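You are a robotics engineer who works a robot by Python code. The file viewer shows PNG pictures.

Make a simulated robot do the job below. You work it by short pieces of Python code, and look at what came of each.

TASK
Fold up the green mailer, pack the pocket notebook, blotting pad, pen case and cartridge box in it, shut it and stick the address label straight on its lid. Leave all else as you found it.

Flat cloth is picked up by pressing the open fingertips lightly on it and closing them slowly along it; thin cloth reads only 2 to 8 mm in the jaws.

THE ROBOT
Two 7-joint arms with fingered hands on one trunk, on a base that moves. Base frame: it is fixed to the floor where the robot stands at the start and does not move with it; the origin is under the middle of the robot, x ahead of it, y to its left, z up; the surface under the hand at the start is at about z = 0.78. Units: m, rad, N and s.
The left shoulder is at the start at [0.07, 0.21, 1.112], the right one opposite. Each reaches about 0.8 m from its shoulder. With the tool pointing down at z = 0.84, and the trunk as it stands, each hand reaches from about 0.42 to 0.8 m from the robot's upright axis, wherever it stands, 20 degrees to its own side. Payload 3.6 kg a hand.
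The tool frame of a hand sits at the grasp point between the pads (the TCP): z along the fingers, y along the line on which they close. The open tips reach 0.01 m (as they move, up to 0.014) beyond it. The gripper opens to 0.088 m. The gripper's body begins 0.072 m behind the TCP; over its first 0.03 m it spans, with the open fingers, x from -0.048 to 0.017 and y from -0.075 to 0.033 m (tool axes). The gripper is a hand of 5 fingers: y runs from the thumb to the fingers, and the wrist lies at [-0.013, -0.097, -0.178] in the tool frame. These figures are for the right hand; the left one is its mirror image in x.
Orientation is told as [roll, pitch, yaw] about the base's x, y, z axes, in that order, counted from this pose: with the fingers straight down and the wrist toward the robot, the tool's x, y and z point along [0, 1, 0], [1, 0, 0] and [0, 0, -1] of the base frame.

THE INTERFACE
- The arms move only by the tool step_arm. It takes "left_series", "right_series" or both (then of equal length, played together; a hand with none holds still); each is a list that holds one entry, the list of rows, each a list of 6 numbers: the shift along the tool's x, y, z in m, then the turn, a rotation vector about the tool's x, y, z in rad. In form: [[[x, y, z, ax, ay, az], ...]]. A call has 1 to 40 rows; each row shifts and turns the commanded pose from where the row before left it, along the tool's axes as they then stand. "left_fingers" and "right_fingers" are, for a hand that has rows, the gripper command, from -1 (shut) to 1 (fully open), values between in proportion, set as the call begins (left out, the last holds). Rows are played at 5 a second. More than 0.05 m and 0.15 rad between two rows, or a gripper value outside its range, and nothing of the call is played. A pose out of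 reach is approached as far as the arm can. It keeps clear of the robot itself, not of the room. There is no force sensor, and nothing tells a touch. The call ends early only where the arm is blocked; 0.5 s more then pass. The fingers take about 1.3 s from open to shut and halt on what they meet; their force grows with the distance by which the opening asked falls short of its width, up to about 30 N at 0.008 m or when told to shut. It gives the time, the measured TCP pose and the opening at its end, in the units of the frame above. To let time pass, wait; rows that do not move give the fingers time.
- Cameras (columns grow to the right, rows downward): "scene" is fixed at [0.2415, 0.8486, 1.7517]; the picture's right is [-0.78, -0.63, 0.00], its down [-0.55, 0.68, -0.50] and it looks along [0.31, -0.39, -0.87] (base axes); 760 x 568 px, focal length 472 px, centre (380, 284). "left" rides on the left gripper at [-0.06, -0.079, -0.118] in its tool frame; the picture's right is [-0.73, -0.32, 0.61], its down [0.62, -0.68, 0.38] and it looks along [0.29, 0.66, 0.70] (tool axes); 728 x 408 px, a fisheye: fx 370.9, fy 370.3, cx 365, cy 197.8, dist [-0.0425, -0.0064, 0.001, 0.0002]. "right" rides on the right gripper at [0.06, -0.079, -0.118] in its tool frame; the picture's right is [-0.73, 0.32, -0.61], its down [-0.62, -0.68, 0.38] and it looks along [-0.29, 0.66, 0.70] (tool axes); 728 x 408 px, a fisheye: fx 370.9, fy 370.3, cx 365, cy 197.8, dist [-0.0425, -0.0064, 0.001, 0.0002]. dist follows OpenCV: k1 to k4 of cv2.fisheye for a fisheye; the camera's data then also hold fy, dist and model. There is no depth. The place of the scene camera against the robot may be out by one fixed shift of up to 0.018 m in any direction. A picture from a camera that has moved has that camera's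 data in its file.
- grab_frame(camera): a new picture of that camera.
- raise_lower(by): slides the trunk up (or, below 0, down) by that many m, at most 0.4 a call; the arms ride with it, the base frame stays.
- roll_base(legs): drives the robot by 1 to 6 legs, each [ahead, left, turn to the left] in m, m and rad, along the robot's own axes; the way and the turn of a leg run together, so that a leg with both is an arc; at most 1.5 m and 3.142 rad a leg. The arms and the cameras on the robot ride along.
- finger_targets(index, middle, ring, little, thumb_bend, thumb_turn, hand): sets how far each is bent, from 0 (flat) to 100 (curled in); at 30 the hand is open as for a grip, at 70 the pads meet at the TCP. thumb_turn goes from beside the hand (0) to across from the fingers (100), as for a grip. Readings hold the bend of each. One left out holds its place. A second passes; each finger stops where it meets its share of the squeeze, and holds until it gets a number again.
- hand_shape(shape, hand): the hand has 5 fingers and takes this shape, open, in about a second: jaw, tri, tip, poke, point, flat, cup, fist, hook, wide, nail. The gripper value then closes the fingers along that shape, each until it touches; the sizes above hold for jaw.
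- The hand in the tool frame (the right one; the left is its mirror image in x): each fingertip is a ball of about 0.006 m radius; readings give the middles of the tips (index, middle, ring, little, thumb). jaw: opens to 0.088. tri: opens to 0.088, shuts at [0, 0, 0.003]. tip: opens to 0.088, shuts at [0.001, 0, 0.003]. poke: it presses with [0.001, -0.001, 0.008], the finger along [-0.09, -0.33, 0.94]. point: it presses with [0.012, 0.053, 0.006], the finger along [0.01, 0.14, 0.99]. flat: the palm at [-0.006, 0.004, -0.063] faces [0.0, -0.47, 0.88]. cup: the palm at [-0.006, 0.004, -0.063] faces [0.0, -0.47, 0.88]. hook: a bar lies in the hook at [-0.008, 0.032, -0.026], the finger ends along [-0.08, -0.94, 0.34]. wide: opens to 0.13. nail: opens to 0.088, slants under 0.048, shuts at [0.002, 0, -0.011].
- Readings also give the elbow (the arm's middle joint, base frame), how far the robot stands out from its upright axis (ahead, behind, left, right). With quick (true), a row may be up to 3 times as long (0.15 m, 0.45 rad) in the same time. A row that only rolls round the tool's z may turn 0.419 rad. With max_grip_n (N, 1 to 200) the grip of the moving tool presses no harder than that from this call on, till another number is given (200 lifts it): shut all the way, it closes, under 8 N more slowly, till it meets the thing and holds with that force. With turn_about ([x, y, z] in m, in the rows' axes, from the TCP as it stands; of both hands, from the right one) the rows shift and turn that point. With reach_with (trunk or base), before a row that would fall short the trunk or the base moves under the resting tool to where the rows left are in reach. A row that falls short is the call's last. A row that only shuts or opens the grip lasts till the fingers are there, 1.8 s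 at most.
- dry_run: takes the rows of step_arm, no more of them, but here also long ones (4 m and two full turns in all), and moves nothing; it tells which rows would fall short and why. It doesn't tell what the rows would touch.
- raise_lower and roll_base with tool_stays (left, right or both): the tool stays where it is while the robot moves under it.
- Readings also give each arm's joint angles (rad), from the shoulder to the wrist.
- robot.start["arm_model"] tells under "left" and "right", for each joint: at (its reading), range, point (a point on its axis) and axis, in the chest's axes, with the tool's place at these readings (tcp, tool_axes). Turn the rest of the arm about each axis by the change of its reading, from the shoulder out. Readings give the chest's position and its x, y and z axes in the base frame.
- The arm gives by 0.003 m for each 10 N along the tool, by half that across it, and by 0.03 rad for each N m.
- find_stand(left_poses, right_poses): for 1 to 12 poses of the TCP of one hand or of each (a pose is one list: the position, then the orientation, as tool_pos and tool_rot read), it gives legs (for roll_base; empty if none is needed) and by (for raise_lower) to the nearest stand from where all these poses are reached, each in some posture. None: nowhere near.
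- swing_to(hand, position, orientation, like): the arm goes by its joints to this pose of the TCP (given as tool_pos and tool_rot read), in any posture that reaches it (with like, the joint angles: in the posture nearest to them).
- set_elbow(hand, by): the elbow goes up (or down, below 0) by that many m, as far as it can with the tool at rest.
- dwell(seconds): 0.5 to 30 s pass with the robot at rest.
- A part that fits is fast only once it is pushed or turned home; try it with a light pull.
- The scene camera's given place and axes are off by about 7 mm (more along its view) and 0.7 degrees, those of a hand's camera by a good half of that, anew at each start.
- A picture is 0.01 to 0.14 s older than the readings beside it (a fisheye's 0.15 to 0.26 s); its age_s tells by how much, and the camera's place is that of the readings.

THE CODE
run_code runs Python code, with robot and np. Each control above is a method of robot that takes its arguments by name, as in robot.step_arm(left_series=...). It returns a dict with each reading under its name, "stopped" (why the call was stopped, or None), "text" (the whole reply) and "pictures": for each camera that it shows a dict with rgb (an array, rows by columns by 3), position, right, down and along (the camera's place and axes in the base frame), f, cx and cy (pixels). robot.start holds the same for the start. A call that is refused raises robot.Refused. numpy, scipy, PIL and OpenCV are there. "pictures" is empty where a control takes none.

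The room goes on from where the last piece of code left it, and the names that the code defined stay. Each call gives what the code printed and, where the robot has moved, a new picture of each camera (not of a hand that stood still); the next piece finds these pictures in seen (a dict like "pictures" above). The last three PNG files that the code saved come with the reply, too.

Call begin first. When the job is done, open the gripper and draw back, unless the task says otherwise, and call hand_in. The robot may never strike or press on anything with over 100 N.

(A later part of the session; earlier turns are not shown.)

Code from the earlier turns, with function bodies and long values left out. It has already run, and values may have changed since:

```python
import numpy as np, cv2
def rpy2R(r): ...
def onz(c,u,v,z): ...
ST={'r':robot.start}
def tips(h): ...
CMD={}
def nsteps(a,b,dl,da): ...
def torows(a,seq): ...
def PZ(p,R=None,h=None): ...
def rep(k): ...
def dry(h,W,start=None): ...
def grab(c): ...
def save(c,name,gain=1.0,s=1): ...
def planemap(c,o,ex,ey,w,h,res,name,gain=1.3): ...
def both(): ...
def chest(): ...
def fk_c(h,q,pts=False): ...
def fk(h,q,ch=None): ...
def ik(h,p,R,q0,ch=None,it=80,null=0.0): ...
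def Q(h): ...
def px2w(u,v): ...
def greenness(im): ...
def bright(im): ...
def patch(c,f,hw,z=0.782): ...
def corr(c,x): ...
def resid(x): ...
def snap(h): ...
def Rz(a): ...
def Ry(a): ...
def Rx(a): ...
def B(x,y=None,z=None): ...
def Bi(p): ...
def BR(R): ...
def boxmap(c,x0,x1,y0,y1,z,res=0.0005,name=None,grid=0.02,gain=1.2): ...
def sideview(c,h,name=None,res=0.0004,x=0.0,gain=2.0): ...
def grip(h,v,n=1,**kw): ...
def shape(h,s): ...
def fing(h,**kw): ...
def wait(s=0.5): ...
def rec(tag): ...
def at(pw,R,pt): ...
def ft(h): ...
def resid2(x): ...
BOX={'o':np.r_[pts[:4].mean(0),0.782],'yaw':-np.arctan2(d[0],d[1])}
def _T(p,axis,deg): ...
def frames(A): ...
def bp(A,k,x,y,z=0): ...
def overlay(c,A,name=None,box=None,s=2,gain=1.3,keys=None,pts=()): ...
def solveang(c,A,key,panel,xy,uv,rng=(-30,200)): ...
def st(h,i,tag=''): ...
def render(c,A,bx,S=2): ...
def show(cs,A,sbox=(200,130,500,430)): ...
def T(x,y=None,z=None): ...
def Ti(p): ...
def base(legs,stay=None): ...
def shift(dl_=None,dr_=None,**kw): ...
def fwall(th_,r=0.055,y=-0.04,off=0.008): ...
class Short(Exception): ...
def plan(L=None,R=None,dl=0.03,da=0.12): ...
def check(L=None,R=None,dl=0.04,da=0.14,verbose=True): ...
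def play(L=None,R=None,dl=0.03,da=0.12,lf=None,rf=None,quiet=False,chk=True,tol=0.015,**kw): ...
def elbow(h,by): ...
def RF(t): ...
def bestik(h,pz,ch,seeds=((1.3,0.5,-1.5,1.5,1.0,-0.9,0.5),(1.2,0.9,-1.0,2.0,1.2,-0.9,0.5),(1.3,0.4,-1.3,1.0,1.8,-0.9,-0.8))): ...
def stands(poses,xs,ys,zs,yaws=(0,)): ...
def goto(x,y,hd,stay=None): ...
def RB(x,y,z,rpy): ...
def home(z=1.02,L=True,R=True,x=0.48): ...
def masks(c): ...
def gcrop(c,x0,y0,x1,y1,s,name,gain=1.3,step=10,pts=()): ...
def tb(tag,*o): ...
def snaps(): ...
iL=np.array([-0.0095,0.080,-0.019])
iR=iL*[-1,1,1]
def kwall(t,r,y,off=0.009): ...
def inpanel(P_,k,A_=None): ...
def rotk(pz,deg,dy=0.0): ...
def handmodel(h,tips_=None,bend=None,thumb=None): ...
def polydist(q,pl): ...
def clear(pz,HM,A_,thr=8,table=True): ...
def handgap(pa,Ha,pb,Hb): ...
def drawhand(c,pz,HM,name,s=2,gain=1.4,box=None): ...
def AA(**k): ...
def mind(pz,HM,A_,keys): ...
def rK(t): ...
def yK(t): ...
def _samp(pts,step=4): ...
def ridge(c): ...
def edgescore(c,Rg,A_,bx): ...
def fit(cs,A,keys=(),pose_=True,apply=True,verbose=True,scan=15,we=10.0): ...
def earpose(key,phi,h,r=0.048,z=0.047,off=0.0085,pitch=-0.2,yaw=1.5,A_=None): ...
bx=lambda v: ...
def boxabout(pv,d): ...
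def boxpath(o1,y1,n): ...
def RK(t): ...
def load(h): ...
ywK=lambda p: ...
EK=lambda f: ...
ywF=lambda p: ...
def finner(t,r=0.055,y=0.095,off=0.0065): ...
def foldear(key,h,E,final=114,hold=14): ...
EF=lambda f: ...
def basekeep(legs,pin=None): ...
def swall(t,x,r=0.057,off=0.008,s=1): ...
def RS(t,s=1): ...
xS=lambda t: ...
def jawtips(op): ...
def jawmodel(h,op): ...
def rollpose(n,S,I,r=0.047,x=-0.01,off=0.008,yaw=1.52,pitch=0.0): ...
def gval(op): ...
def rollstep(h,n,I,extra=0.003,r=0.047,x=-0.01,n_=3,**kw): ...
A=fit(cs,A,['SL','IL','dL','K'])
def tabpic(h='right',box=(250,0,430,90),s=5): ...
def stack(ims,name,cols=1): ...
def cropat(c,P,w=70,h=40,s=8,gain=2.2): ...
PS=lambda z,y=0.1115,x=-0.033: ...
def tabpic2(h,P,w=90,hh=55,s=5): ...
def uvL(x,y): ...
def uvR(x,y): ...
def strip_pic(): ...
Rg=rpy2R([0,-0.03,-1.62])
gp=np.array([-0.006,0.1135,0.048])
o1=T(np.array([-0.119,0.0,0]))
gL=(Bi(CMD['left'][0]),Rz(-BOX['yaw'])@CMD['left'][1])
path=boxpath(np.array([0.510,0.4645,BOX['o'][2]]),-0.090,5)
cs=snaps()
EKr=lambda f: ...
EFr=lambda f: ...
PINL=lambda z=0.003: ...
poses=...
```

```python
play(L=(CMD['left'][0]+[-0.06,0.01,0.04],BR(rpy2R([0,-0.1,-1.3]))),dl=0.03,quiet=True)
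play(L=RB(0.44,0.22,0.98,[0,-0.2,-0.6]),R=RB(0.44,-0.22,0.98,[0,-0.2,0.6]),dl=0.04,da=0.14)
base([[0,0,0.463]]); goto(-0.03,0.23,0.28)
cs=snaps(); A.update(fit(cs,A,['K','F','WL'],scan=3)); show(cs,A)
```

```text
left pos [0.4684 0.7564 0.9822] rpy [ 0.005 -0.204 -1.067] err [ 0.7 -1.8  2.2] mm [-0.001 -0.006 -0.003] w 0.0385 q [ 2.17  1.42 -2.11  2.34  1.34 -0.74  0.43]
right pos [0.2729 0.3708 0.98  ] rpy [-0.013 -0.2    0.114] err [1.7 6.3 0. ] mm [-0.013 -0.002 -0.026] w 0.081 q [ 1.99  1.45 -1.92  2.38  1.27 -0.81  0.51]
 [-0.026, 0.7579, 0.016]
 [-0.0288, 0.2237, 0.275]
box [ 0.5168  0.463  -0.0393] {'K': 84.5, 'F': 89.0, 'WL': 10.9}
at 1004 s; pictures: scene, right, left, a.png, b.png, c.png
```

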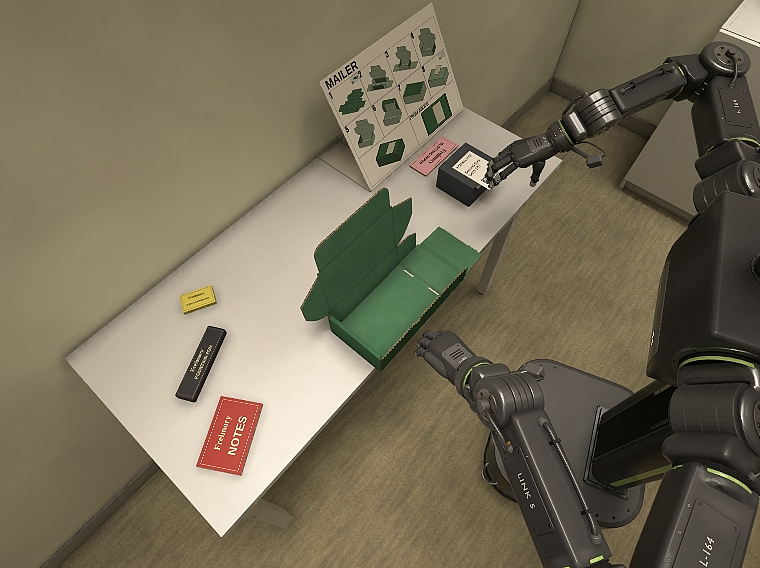

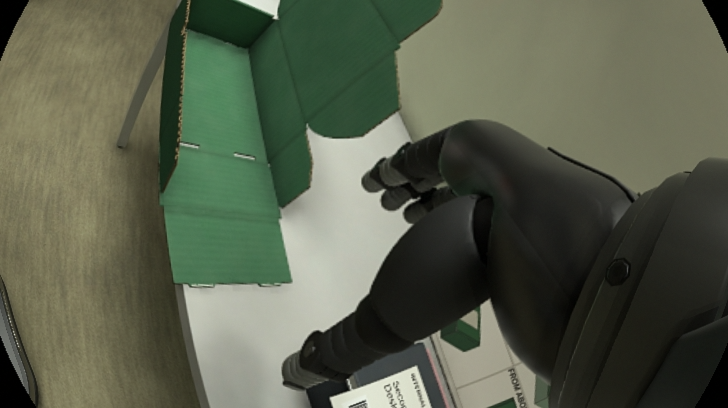

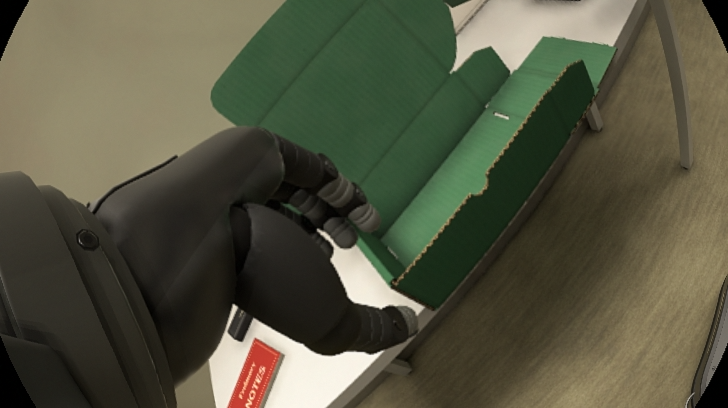

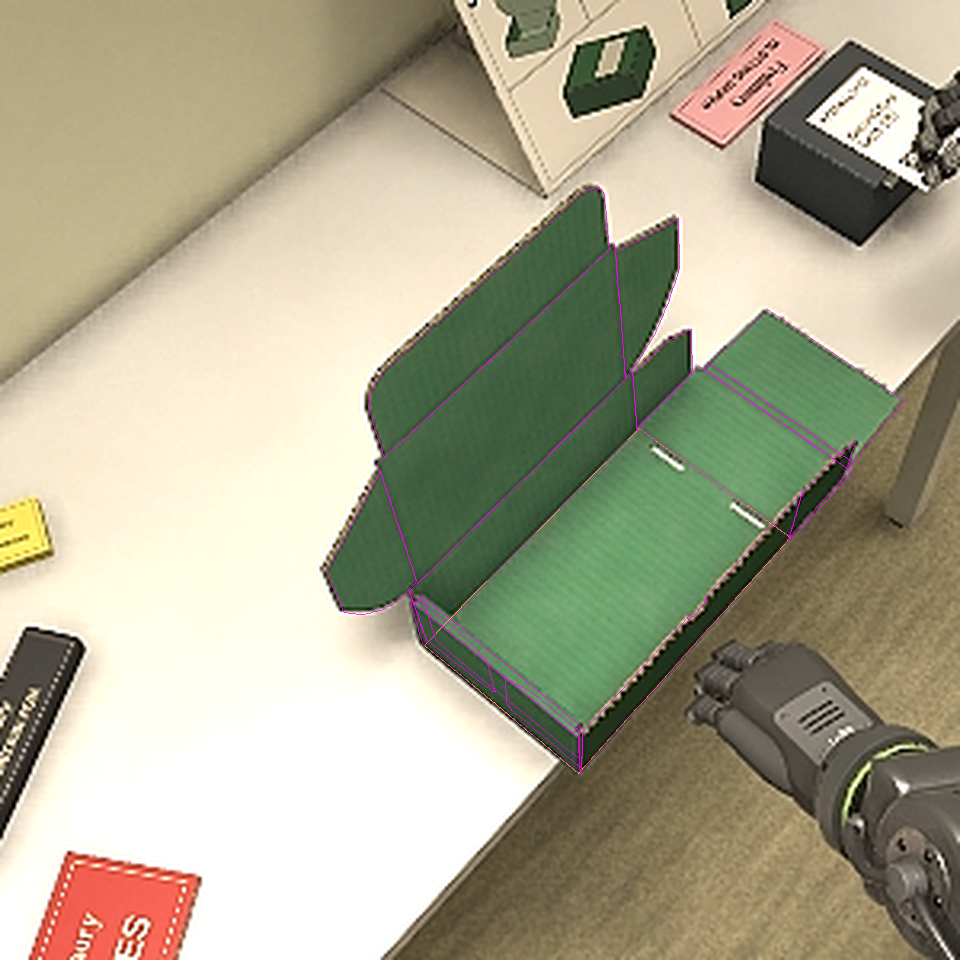

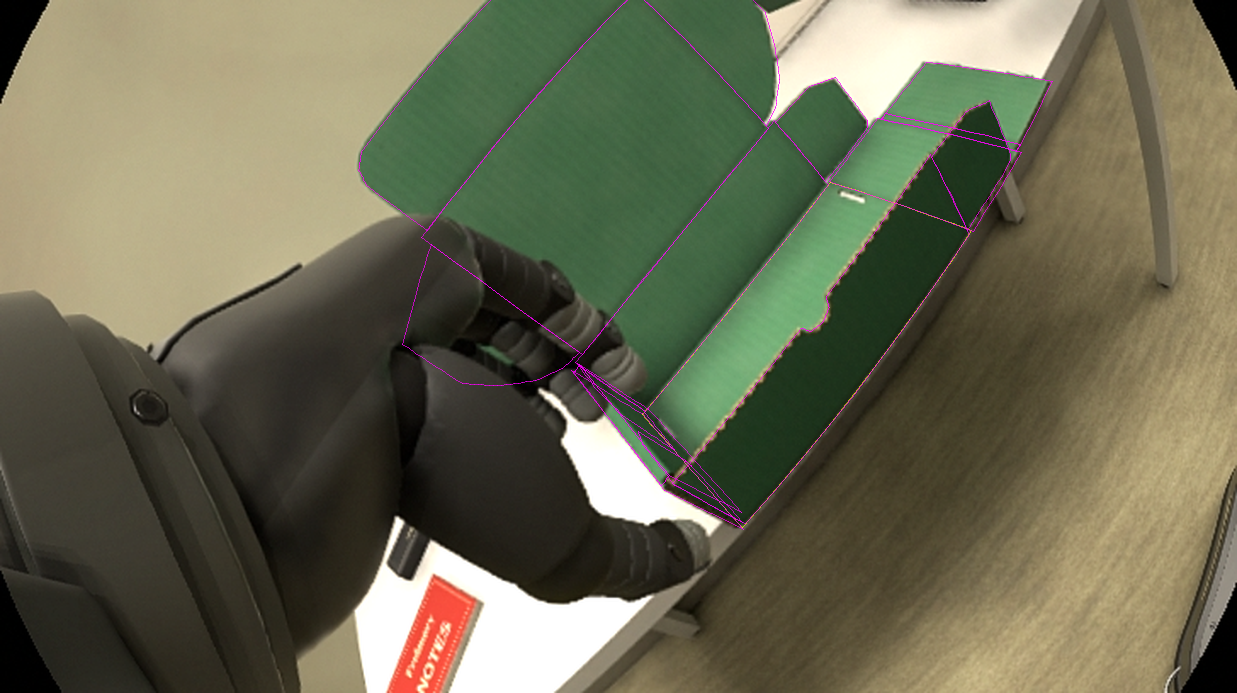

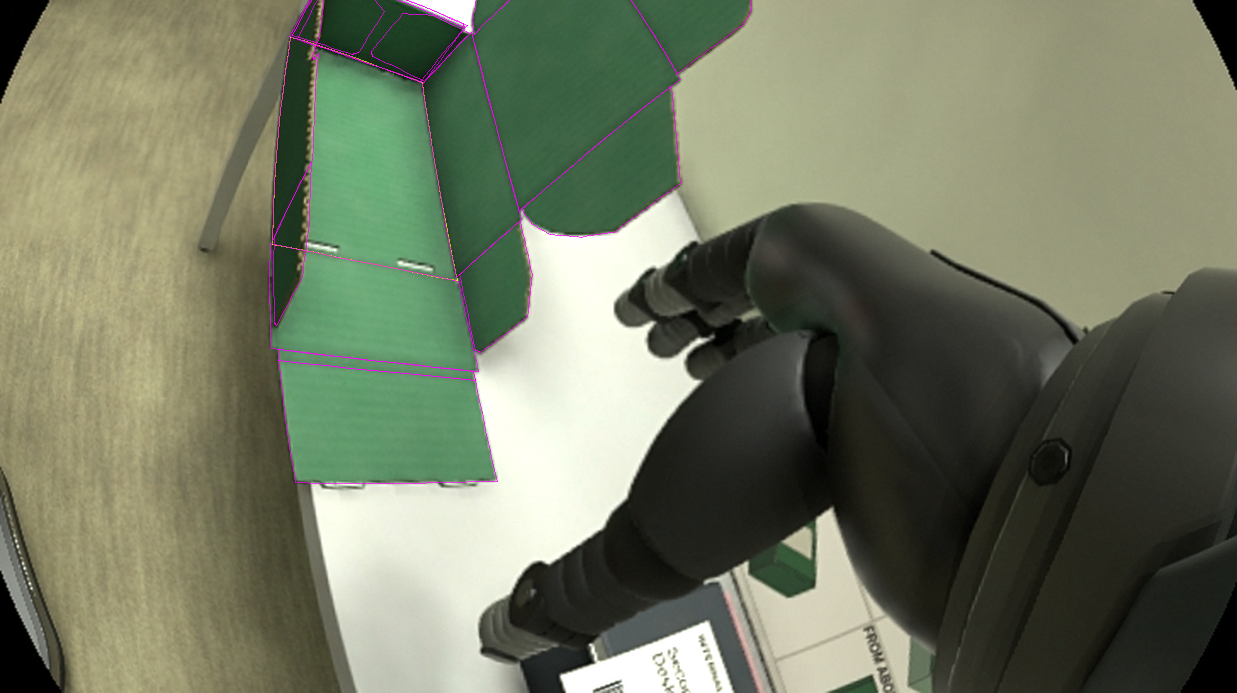

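```python
print('cabinet corner',onz(cs[0],622,188,0),'elbow',ST['r']['right_elbow'])
Rj=BR(rpy2R([0,-0.02,0.9])); thR=np.array(ft('right')[4]); HMr=handmodel('right')
TP=lambda x,z=0.012: at(B(x,-0.10,z),Rj,thR)
for x in (-0.05,-0.0648): print(clear(TP(x),HMr,A))
play(R=[TP(-0.05,0.13),TP(-0.05,0.05),TP(-0.05)],dl=0.03)
play(R=[TP(-0.0648),TP(-0.0735)],dl=0.003)
play(R=[TP(-0.06),TP(-0.055,0.10)],dl=0.02,quiet=True)
cs=snaps(); A.update(fit(cs,A,['K','F'],scan=3)); A.update(fit(cs,A,['K','F'],scan=3))
print('overhang right panel',Ti(B(-0.0728,-0.175,0))[0]+0.1705,'centre',Ti(B(-0.0728,0,0))[0]+0.1705)
```

```text
cabinet corner [ 0.2855 -1.0678  0.    ] elbow [0.2363, -0.2306, 1.1303]
['floor:thumb 6', 'table:thumb 8']
['floor:thumb 6', 'F:thumb 0', 'table:middle 8']
right pos [0.4941 0.4036 0.7966] rpy [-0.001 -0.02   0.859] err [-1.4  1.   0.4] mm [-0.001 -0.001 -0.002] w 0.081 q [ 1.52  0.34 -1.95  1.6   0.88 -0.74  1.08]
right pos [0.4732 0.4046 0.7952] rpy [-0.003 -0.02   0.859] err [ 1.2  1.  -1. ] mm [-0.002 -0.002 -0.002] w 0.0809 q [ 1.51  0.35 -1.94  1.67  0.81 -0.79  1.15]
box [ 0.5104  0.4634 -0.0768] {'K': 84.8, 'F': 88.6}
box [ 0.5104  0.4634 -0.0768] {'K': 84.8, 'F': 88.6}
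overhang right panel -0.03062839726328398 centre -0.023692279097900976
at 1015 s; pictures: scene, right
```

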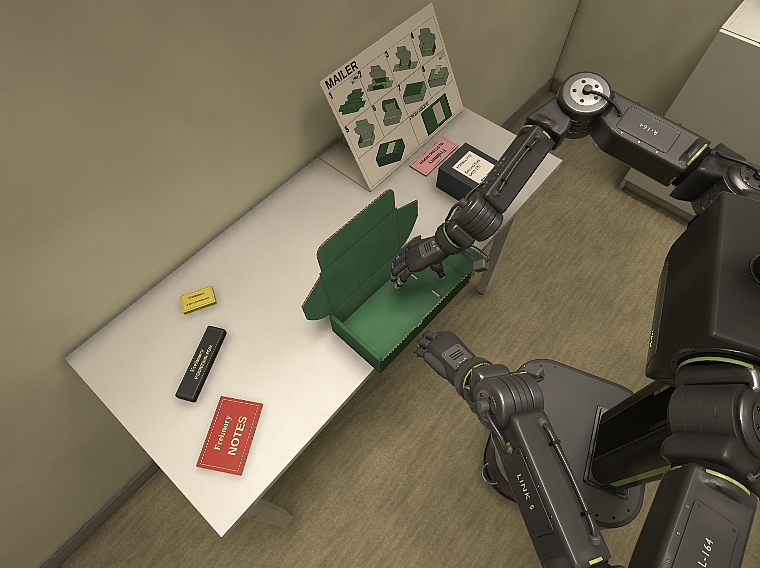

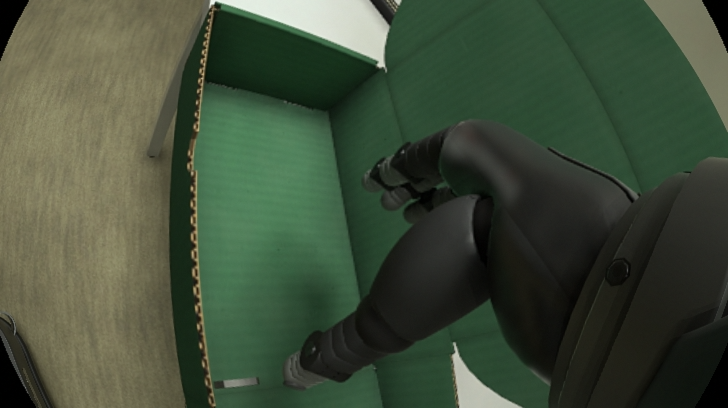

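```python
play(R=(B(-0.08,-0.22,0.14),BR(rpy2R([0,0.0,1.2]))),dl=0.03)
shape('right','point'); fing('right',index=0); wait(0.5); print(ft('right'))
grip('left',1.0); wait(0.5)
HMl=handmodel('left'); HMr=handmodel('right')
PINL=lambda z=0.003:(B(-0.003,0.035,z),BR(rpy2R([0,-0.02,-1.0])))
print('pin',clear(PINL(0.0088),HMl,A))
for f in (-10,0,30,60,90,113):
    print(f,'K',clear(EKr(f),HMr,AA(KR=f)),handgap(EKr(f),HMr,PINL(),HMl),'| F',clear(EFr(f),HMr,AA(FR=f,KR=95)),handgap(EFr(f),HMr,PINL(),HMl))
play(L=[(PINL(0.15)[0]+BR(np.eye(3))@[-0.03,0,0],PINL()[1]),PINL(0.10),PINL(0.015)],dl=0.03)
play(L=PINL(0.003),dl=0.004)
```

```text
right pos [0.4134 0.2509 0.9218] rpy [ 0.002 -0.004  1.122] err [-0.3  0.8 -0.2] mm [ 0.004  0.    -0.001] w 0.0809 q [ 1.86  0.94 -1.95  2.26  1.24 -0.78  0.62]
[[ 0.0101  0.0804 -0.0199]
 [-0.0075 -0.0047 -0.0484]
 [-0.0204 -0.0079 -0.0512]
 [-0.0311 -0.0079 -0.0564]
 [ 0.0154  0.0262 -0.0214]]
pin ['floor:thumb -0', 'table:thumb 2']
-10 K ['KR:index -3'] index-index 159 | F ['FR:index 1'] index-index 178
0 K ['KR:index -0'] index-index 157 | F ['FR:index 1'] index-index 175
30 K ['KR:index 0'] index-index 148 | F ['FR:index 1'] index-index 160
60 K ['KR:index 1'] index-index 129 | F ['FR:index 1'] index-index 137
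90 K ['KR:index 1'] index-index 105 | F ['FR:index 1'] index-index 110
113 K ['KR:index 1'] index-index 85 | F ['FR:index 1'] index-index 91
left pos [0.508  0.5023 0.7976] rpy [ 0.    -0.021 -1.077] err [-2.1  3.8  0.6] mm [-0.001 -0.    -0.   ] w 0.0823 q [ 1.46  0.58 -1.86  1.18  2.24 -0.78 -1.1 ]
left pos [0.5085 0.5013 0.7917] rpy [ 0.008 -0.028 -1.077] err [-1.6  2.8  6.7] mm [-0.003 -0.011 -0.   ] w 0.0815 q [ 1.44  0.57 -1.85  1.17  2.24 -0.78 -1.11]
at 1032 s; pictures: scene, right, left
```

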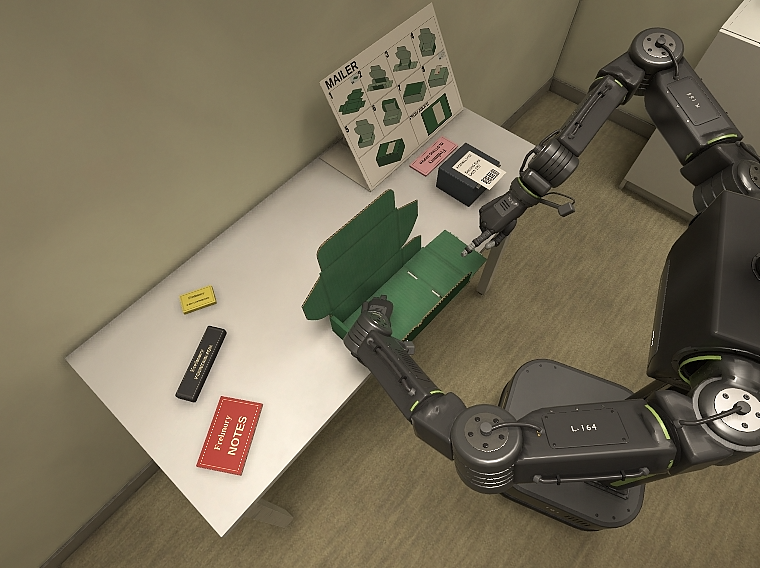

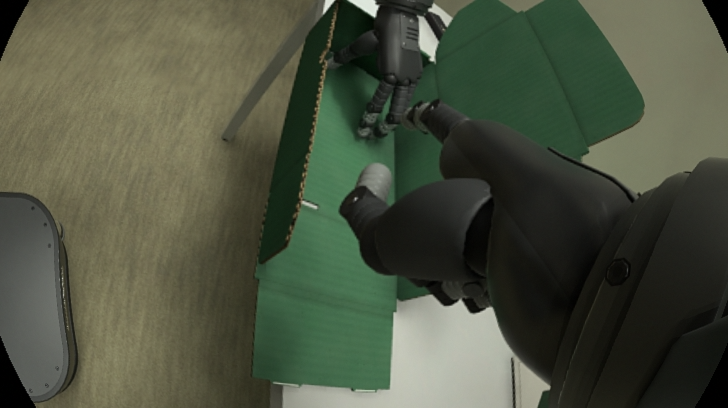

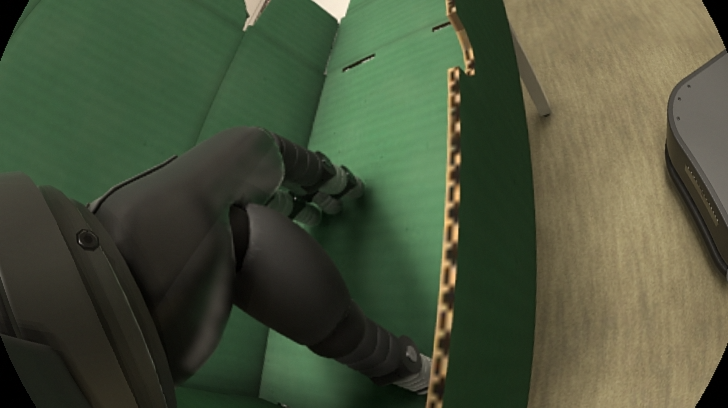

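```python
def dispgap(pz,HM):
    P=pz[0]+HM[0]@pz[1].T; lo=np.array([0.51,-0.035,0.7]); hi=np.array([0.69,0.10,0.875])
    return round(float((np.linalg.norm(np.maximum(0,np.maximum(lo-P,P-hi)),axis=1)-HM[1]).min())*1000)
cs=snaps(); A.update(fit(cs,A,['K','F'],scan=3))
Bv=lambda x,y,z:Rz(BOX['yaw'])@np.array([x,y,z])
e=EKr(-5); e=(e[0]+Bv(0.006,0,0),e[1])
W=[(e[0]+Bv(-0.06,-0.04,0.07),e[1]),(e[0]+Bv(0,-0.04,0.02),e[1]),(e[0]+Bv(0,-0.025,0),e[1]),e]
for w in W: print(clear(w,HMr,A),dispgap(w,HMr))
play(R=W,dl=0.02)
cs=foldear('KR','right',EKr,final=114,hold=14); show(cs,A)
```

```text
box [ 0.5104  0.4634 -0.0786] {'K': 84.5, 'F': 88.6}
[] 63
[] 30
[] 19
[] 40
right pos [0.5957 0.2107 0.7895] rpy [-0.002  0.098  1.542] err [-0.6 -0.5 -0.3] mm [ 0.002 -0.002  0.001] w 0.0395 q [ 1.47  0.64 -1.86  1.14  2.13 -0.86 -1.02]
box [ 0.5108  0.4637 -0.0786] {'KR': 24.6, 'K': 84.8}
25 (array([ 1.1, -0.3,  0.9]), array([-3., -5., -4.]))
box [ 0.5093  0.4618 -0.0729] {'KR': 70.0, 'K': 84.1}
55 (array([-0.2, -0.7, -1.4]), array([ 0., -4., -4.]))
box [ 0.5096  0.4637 -0.071 ] {'KR': 78.2, 'K': 84.5}
85 (array([-0.3, -1.7, -0.2]), array([ 2., -4., -2.]))
box [ 0.5096  0.4633 -0.0728] {'KR': 115.5, 'K': 84.5}
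114 (array([-0.3, -0.1,  0.9]), array([ 1., -4.,  0.]))
box [ 0.5104  0.4629 -0.0765] {'KR': 94.6, 'K': 84.5}
at 1079 s; pictures: scene, right, left, a.png, b.png, c.png
```

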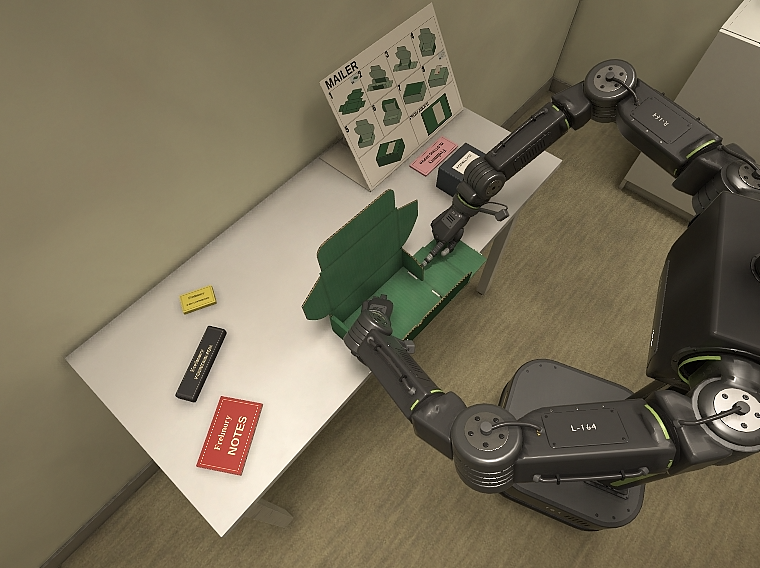

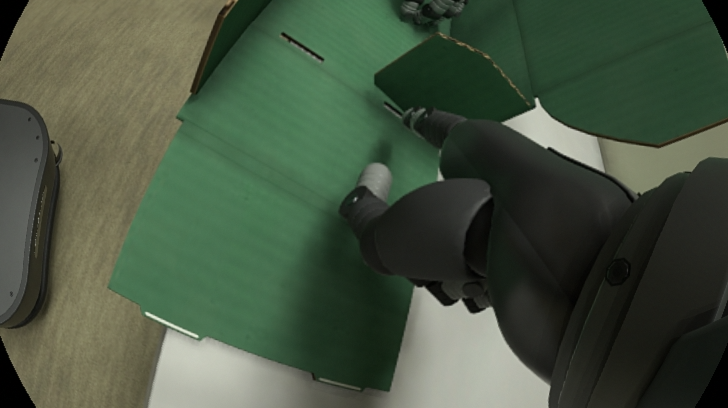

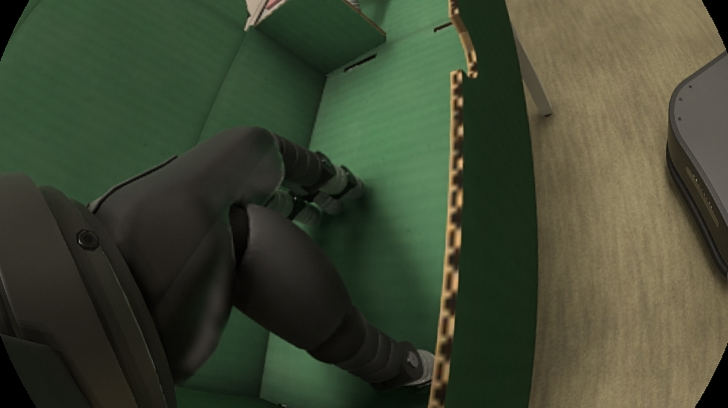

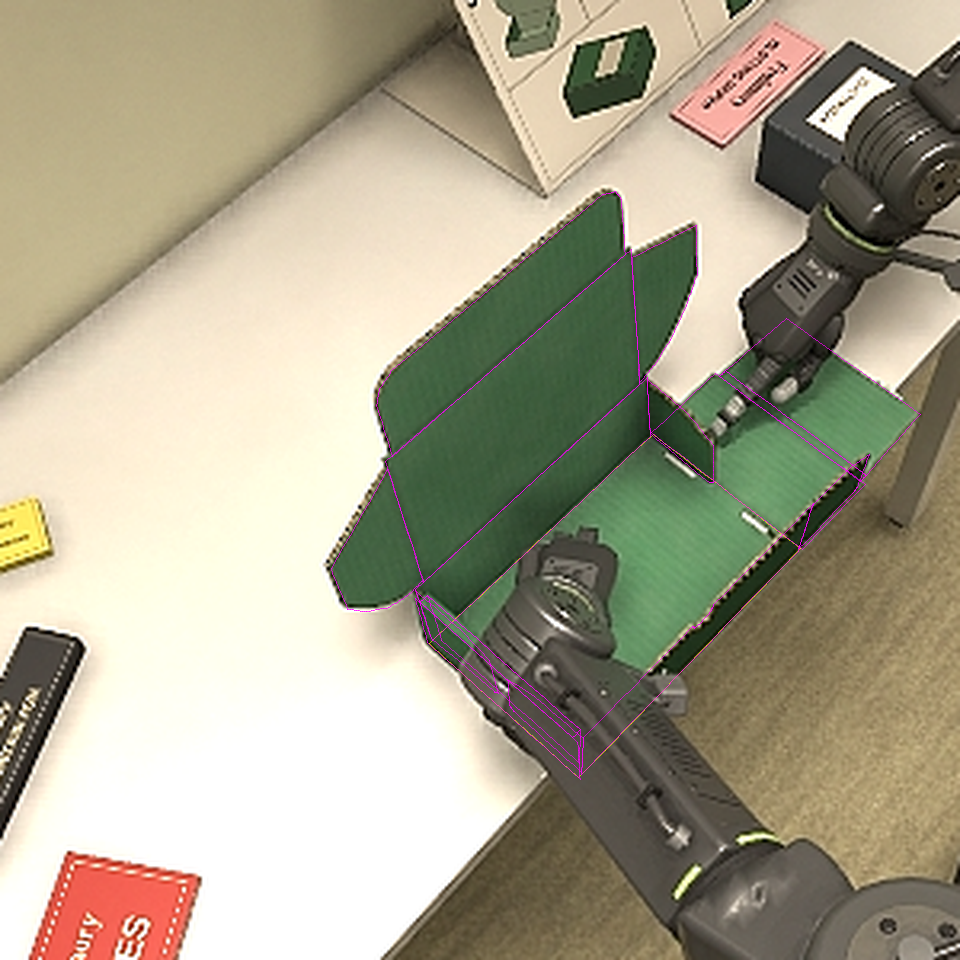

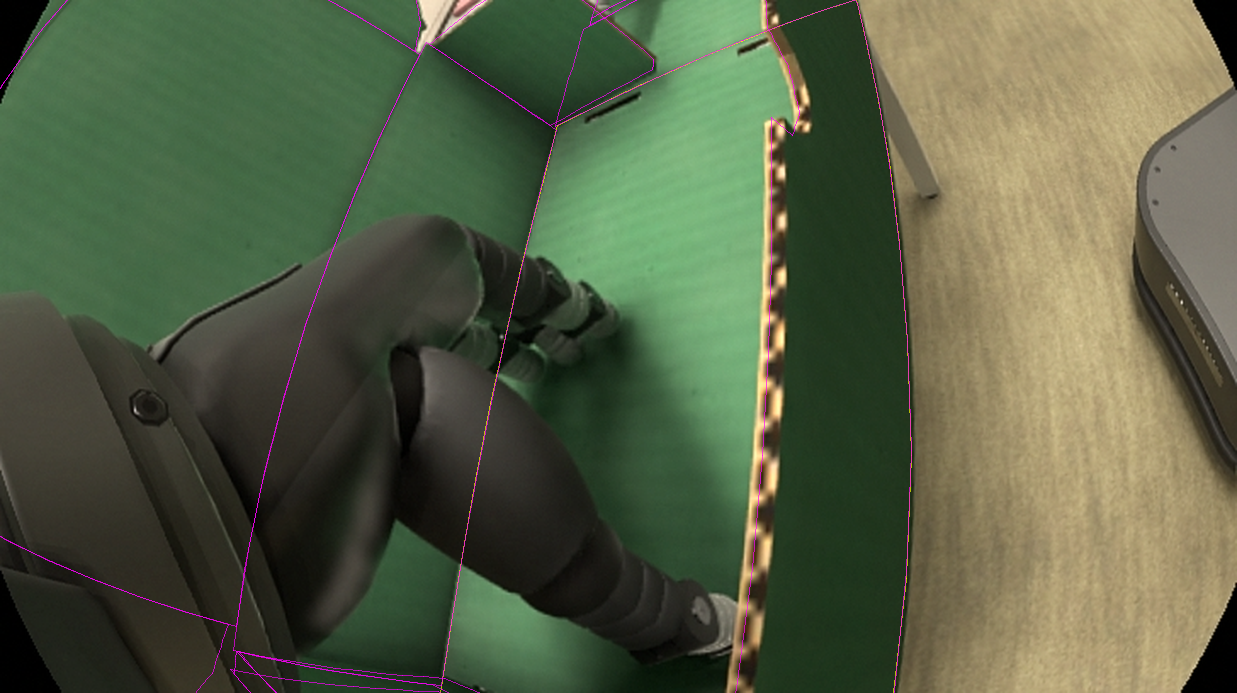

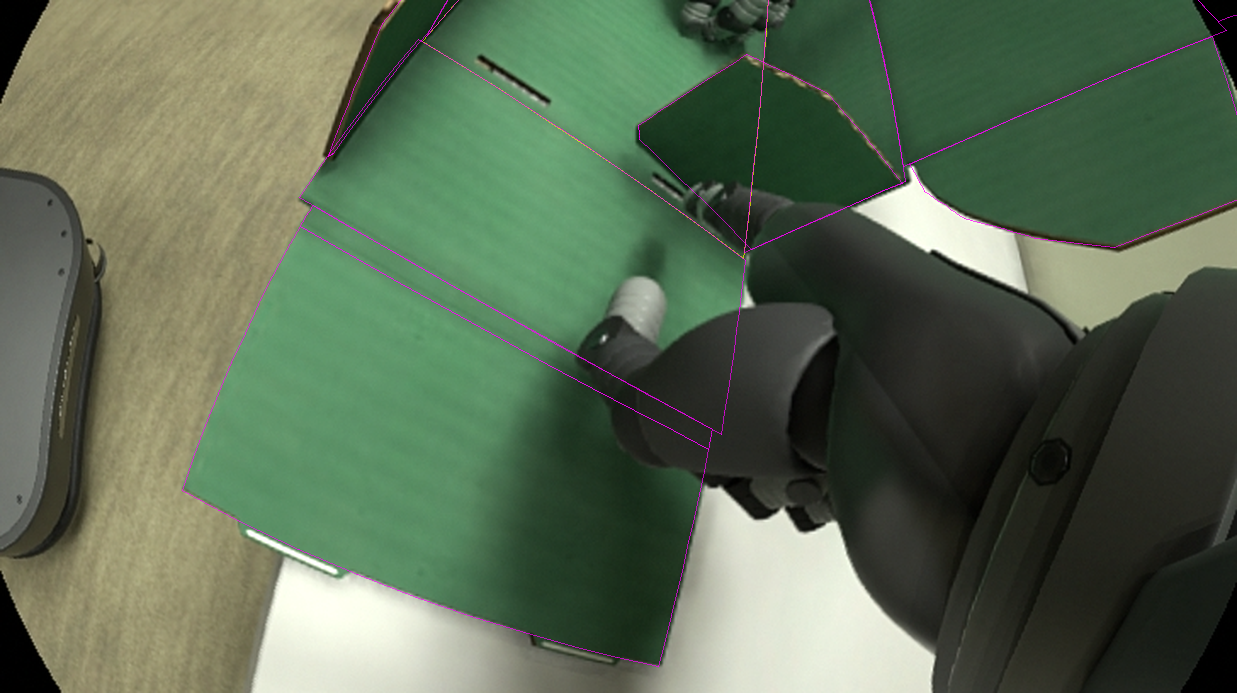

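```python
e=EFr(-5); e=(e[0]+Bv(-0.005,0,0),e[1])
c0=CMD['right']
W=[(c0[0]+Bv(-0.01,-0.04,0.01),c0[1]),(e[0]+Bv(0.03,-0.045,0.015),e[1]),(e[0]+Bv(0,-0.04,0.005),e[1]),e]
for w in W: print(clear(w,HMr,A),dispgap(w,HMr))
play(R=W,dl=0.02)
cs=foldear('FR','right',EFr,final=113,hold=12); show(cs,A)
```

```text
[] 43
[] 84
[] 111
[] 128
right pos [0.3806 0.2257 0.7903] rpy [-0.001  0.129  1.123] err [-0.8 -1.1 -0.9] mm [ 0.    -0.001 -0.   ] w 0.0406 q [ 1.54  0.89 -2.06  2.22  0.85 -0.77  0.78]
box [ 0.5104  0.4637 -0.0803] {'FR': 20.9, 'F': 88.6}
25 (array([ 0. , -0.5,  0. ]), array([1., 4., 3.]))
box [ 0.5104  0.4637 -0.0783] {'FR': 56.9, 'F': 89.0}
55 (array([ 0.2, -0.1, -0.6]), array([5., 2., 2.]))
box [ 0.5104  0.4618 -0.0764] {'FR': 94.0, 'F': 88.9}
85 (array([-0.3, -1.2,  0.5]), array([4., 4., 1.]))
box [ 0.5104  0.464  -0.0783] {'FR': 123.1, 'F': 89.0}
113 (array([-0.6, -1.8,  0.3]), array([ 6.,  6., -5.]))
box [ 0.5104  0.464  -0.0803] {'FR': 97.2, 'F': 89.3}
at 1120 s; pictures: scene, right, a.png, b.png, c.png
```

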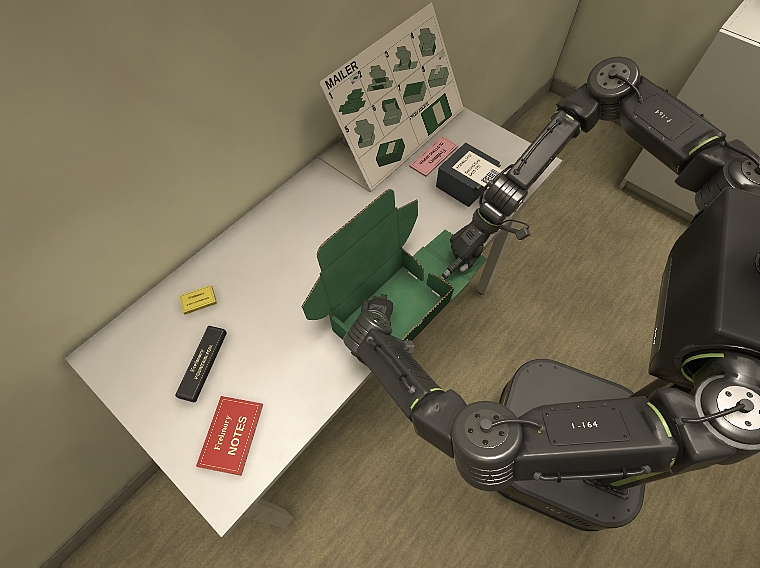

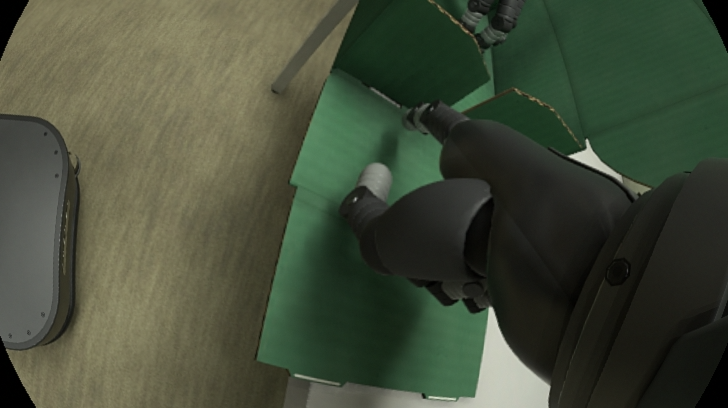

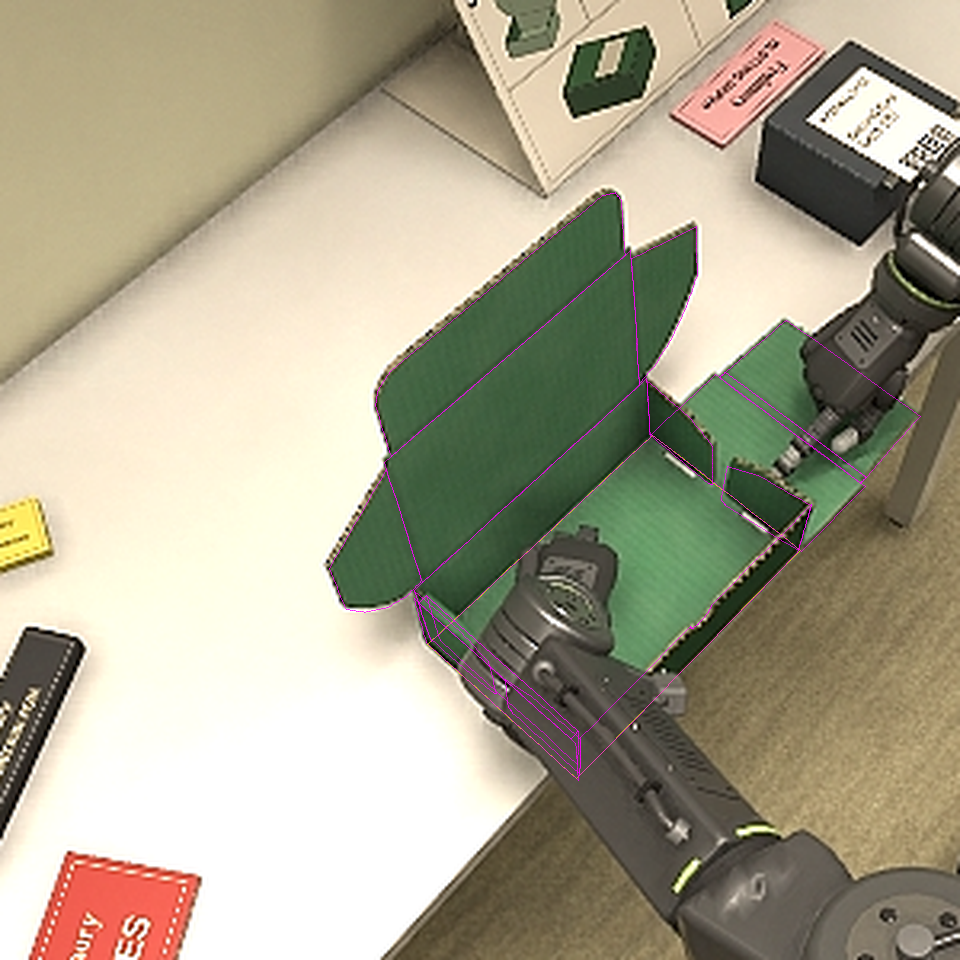

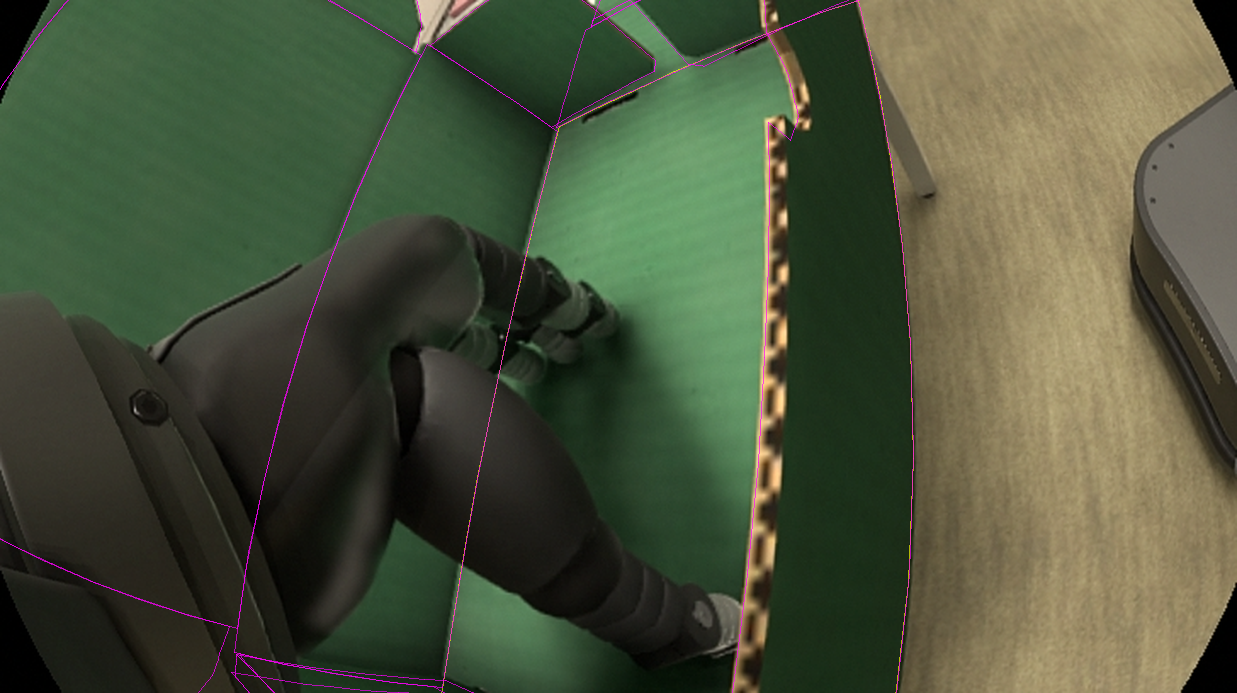

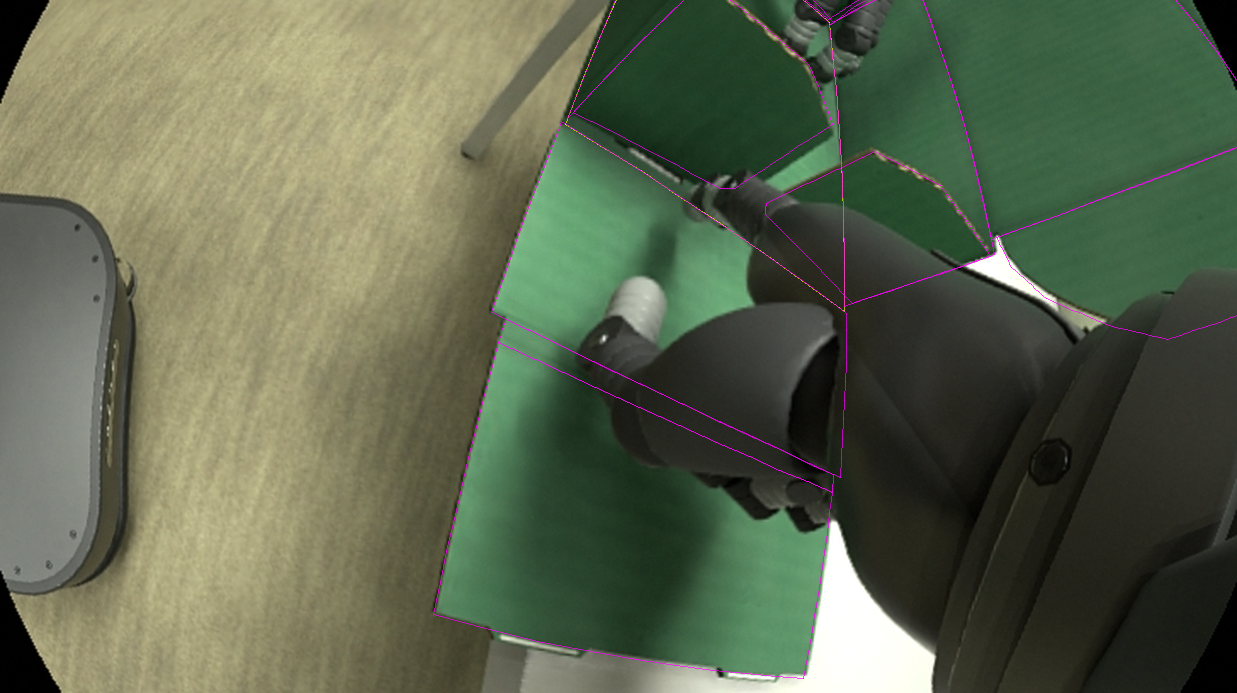

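```python
SP=lambda t,dx=0,off=0.008: at(swall(t,xS(t)+dx,off=off,s=-1),RS(t,-1),iR)
for t in (0,5,12,20,35,50,70,85,92): print(t,clear(SP(t),HMr,AA(SR=t),thr=6),dispgap(SP(t),HMr))
c0=CMD['right']
W=[(c0[0]+Bv(-0.02,-0.03,0.02),c0[1]),at(B(-0.105,-0.175,0.035),RS(0,-1),iR),SP(0,-0.04,0.011),SP(0,0.0,0.011)]
for w in W: print(clear(w,HMr,A,thr=6))
print(check(R=W+[SP(t) for t in (5,12,20,35,50,70,85,92)]))
```

```text
0 ['SR:index -5', 'sR:index 4'] 160
5 ['SR:index -4', 'sR:index 3'] 160
12 ['SR:index -4', 'sR:index 3'] 160
20 ['SR:index -5', 'sR:index -0', 'IR:index 4'] 157
35 ['SR:index -2', 'sR:index -2', 'IR:indexP -2'] 141
50 ['SR:index -1', 'sR:index 3', 'IR:index 5'] 128
70 ['SR:index -0'] 103
85 ['SR:index 0'] 90
92 ['FR:index 6', 'SR:index 1'] 95
[]
[]
[]
['SR:index -3', 'sR:index 4']
check 24 ok
{}
at 1122 s; pictures: scene
```

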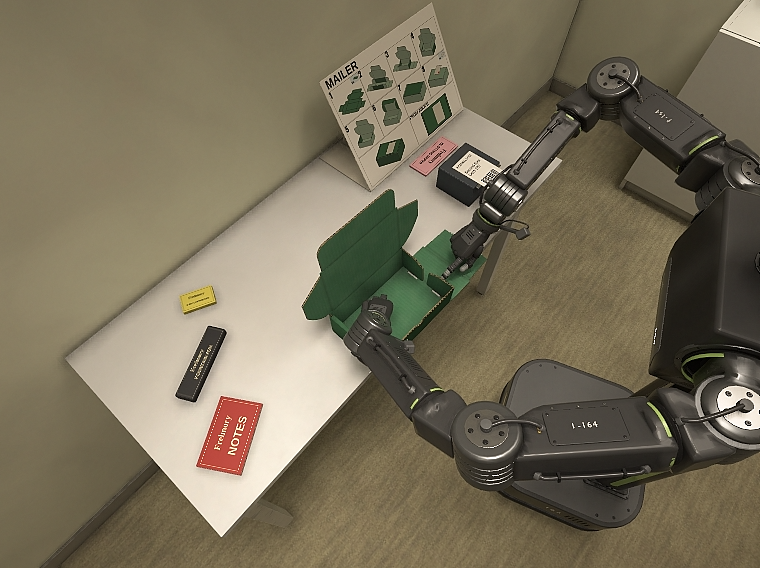

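```python
W=[(c0[0]+Bv(-0.02,-0.03,0.02),c0[1]),at(B(-0.105,-0.175,0.035),RS(0,-1),iR),SP(0,-0.04,0.016)]
play(R=W,dl=0.02); play(R=SP(0,0.002,0.016),dl=0.008)
play(R=[SP(t,0.002) for t in (0,5,12,20,28,35)],dl=0.006)
cs=snaps(); A['SR']=38; A.update(fit(cs,A,['SR','IR'])); show(cs,A)
```

```text
right pos [0.3324 0.2567 0.7252] rpy [ 0.003 -0.284  0.467] err [-1.2 -0.7 -0.4] mm [ 0.004 -0.002 -0.002] w 0.0396 q [-0.04  0.6  -0.95  2.26 -0.45 -1.16  1.01]
right pos [0.3745 0.254  0.7258] rpy [ 0.001 -0.284  0.467] err [-1.  -0.   0.2] mm [ 0.003 -0.003 -0.002] w 0.0395 q [ 0.05  0.62 -0.9   2.19 -0.32 -1.11  0.98]
right pos [0.396  0.2461 0.7737] rpy [-0.001 -0.218  0.653] err [ 0.  -0.8  1.2] mm [ 0.001 -0.002 -0.002] w 0.0453 q [ 0.21  0.74 -0.84  2.28  0.08 -1.12  0.77]
box [ 0.5096  0.464  -0.0765] {'SR': 45.5, 'IR': -1.9}
at 1134 s; pictures: scene, right, a.png, b.png, c.png
```

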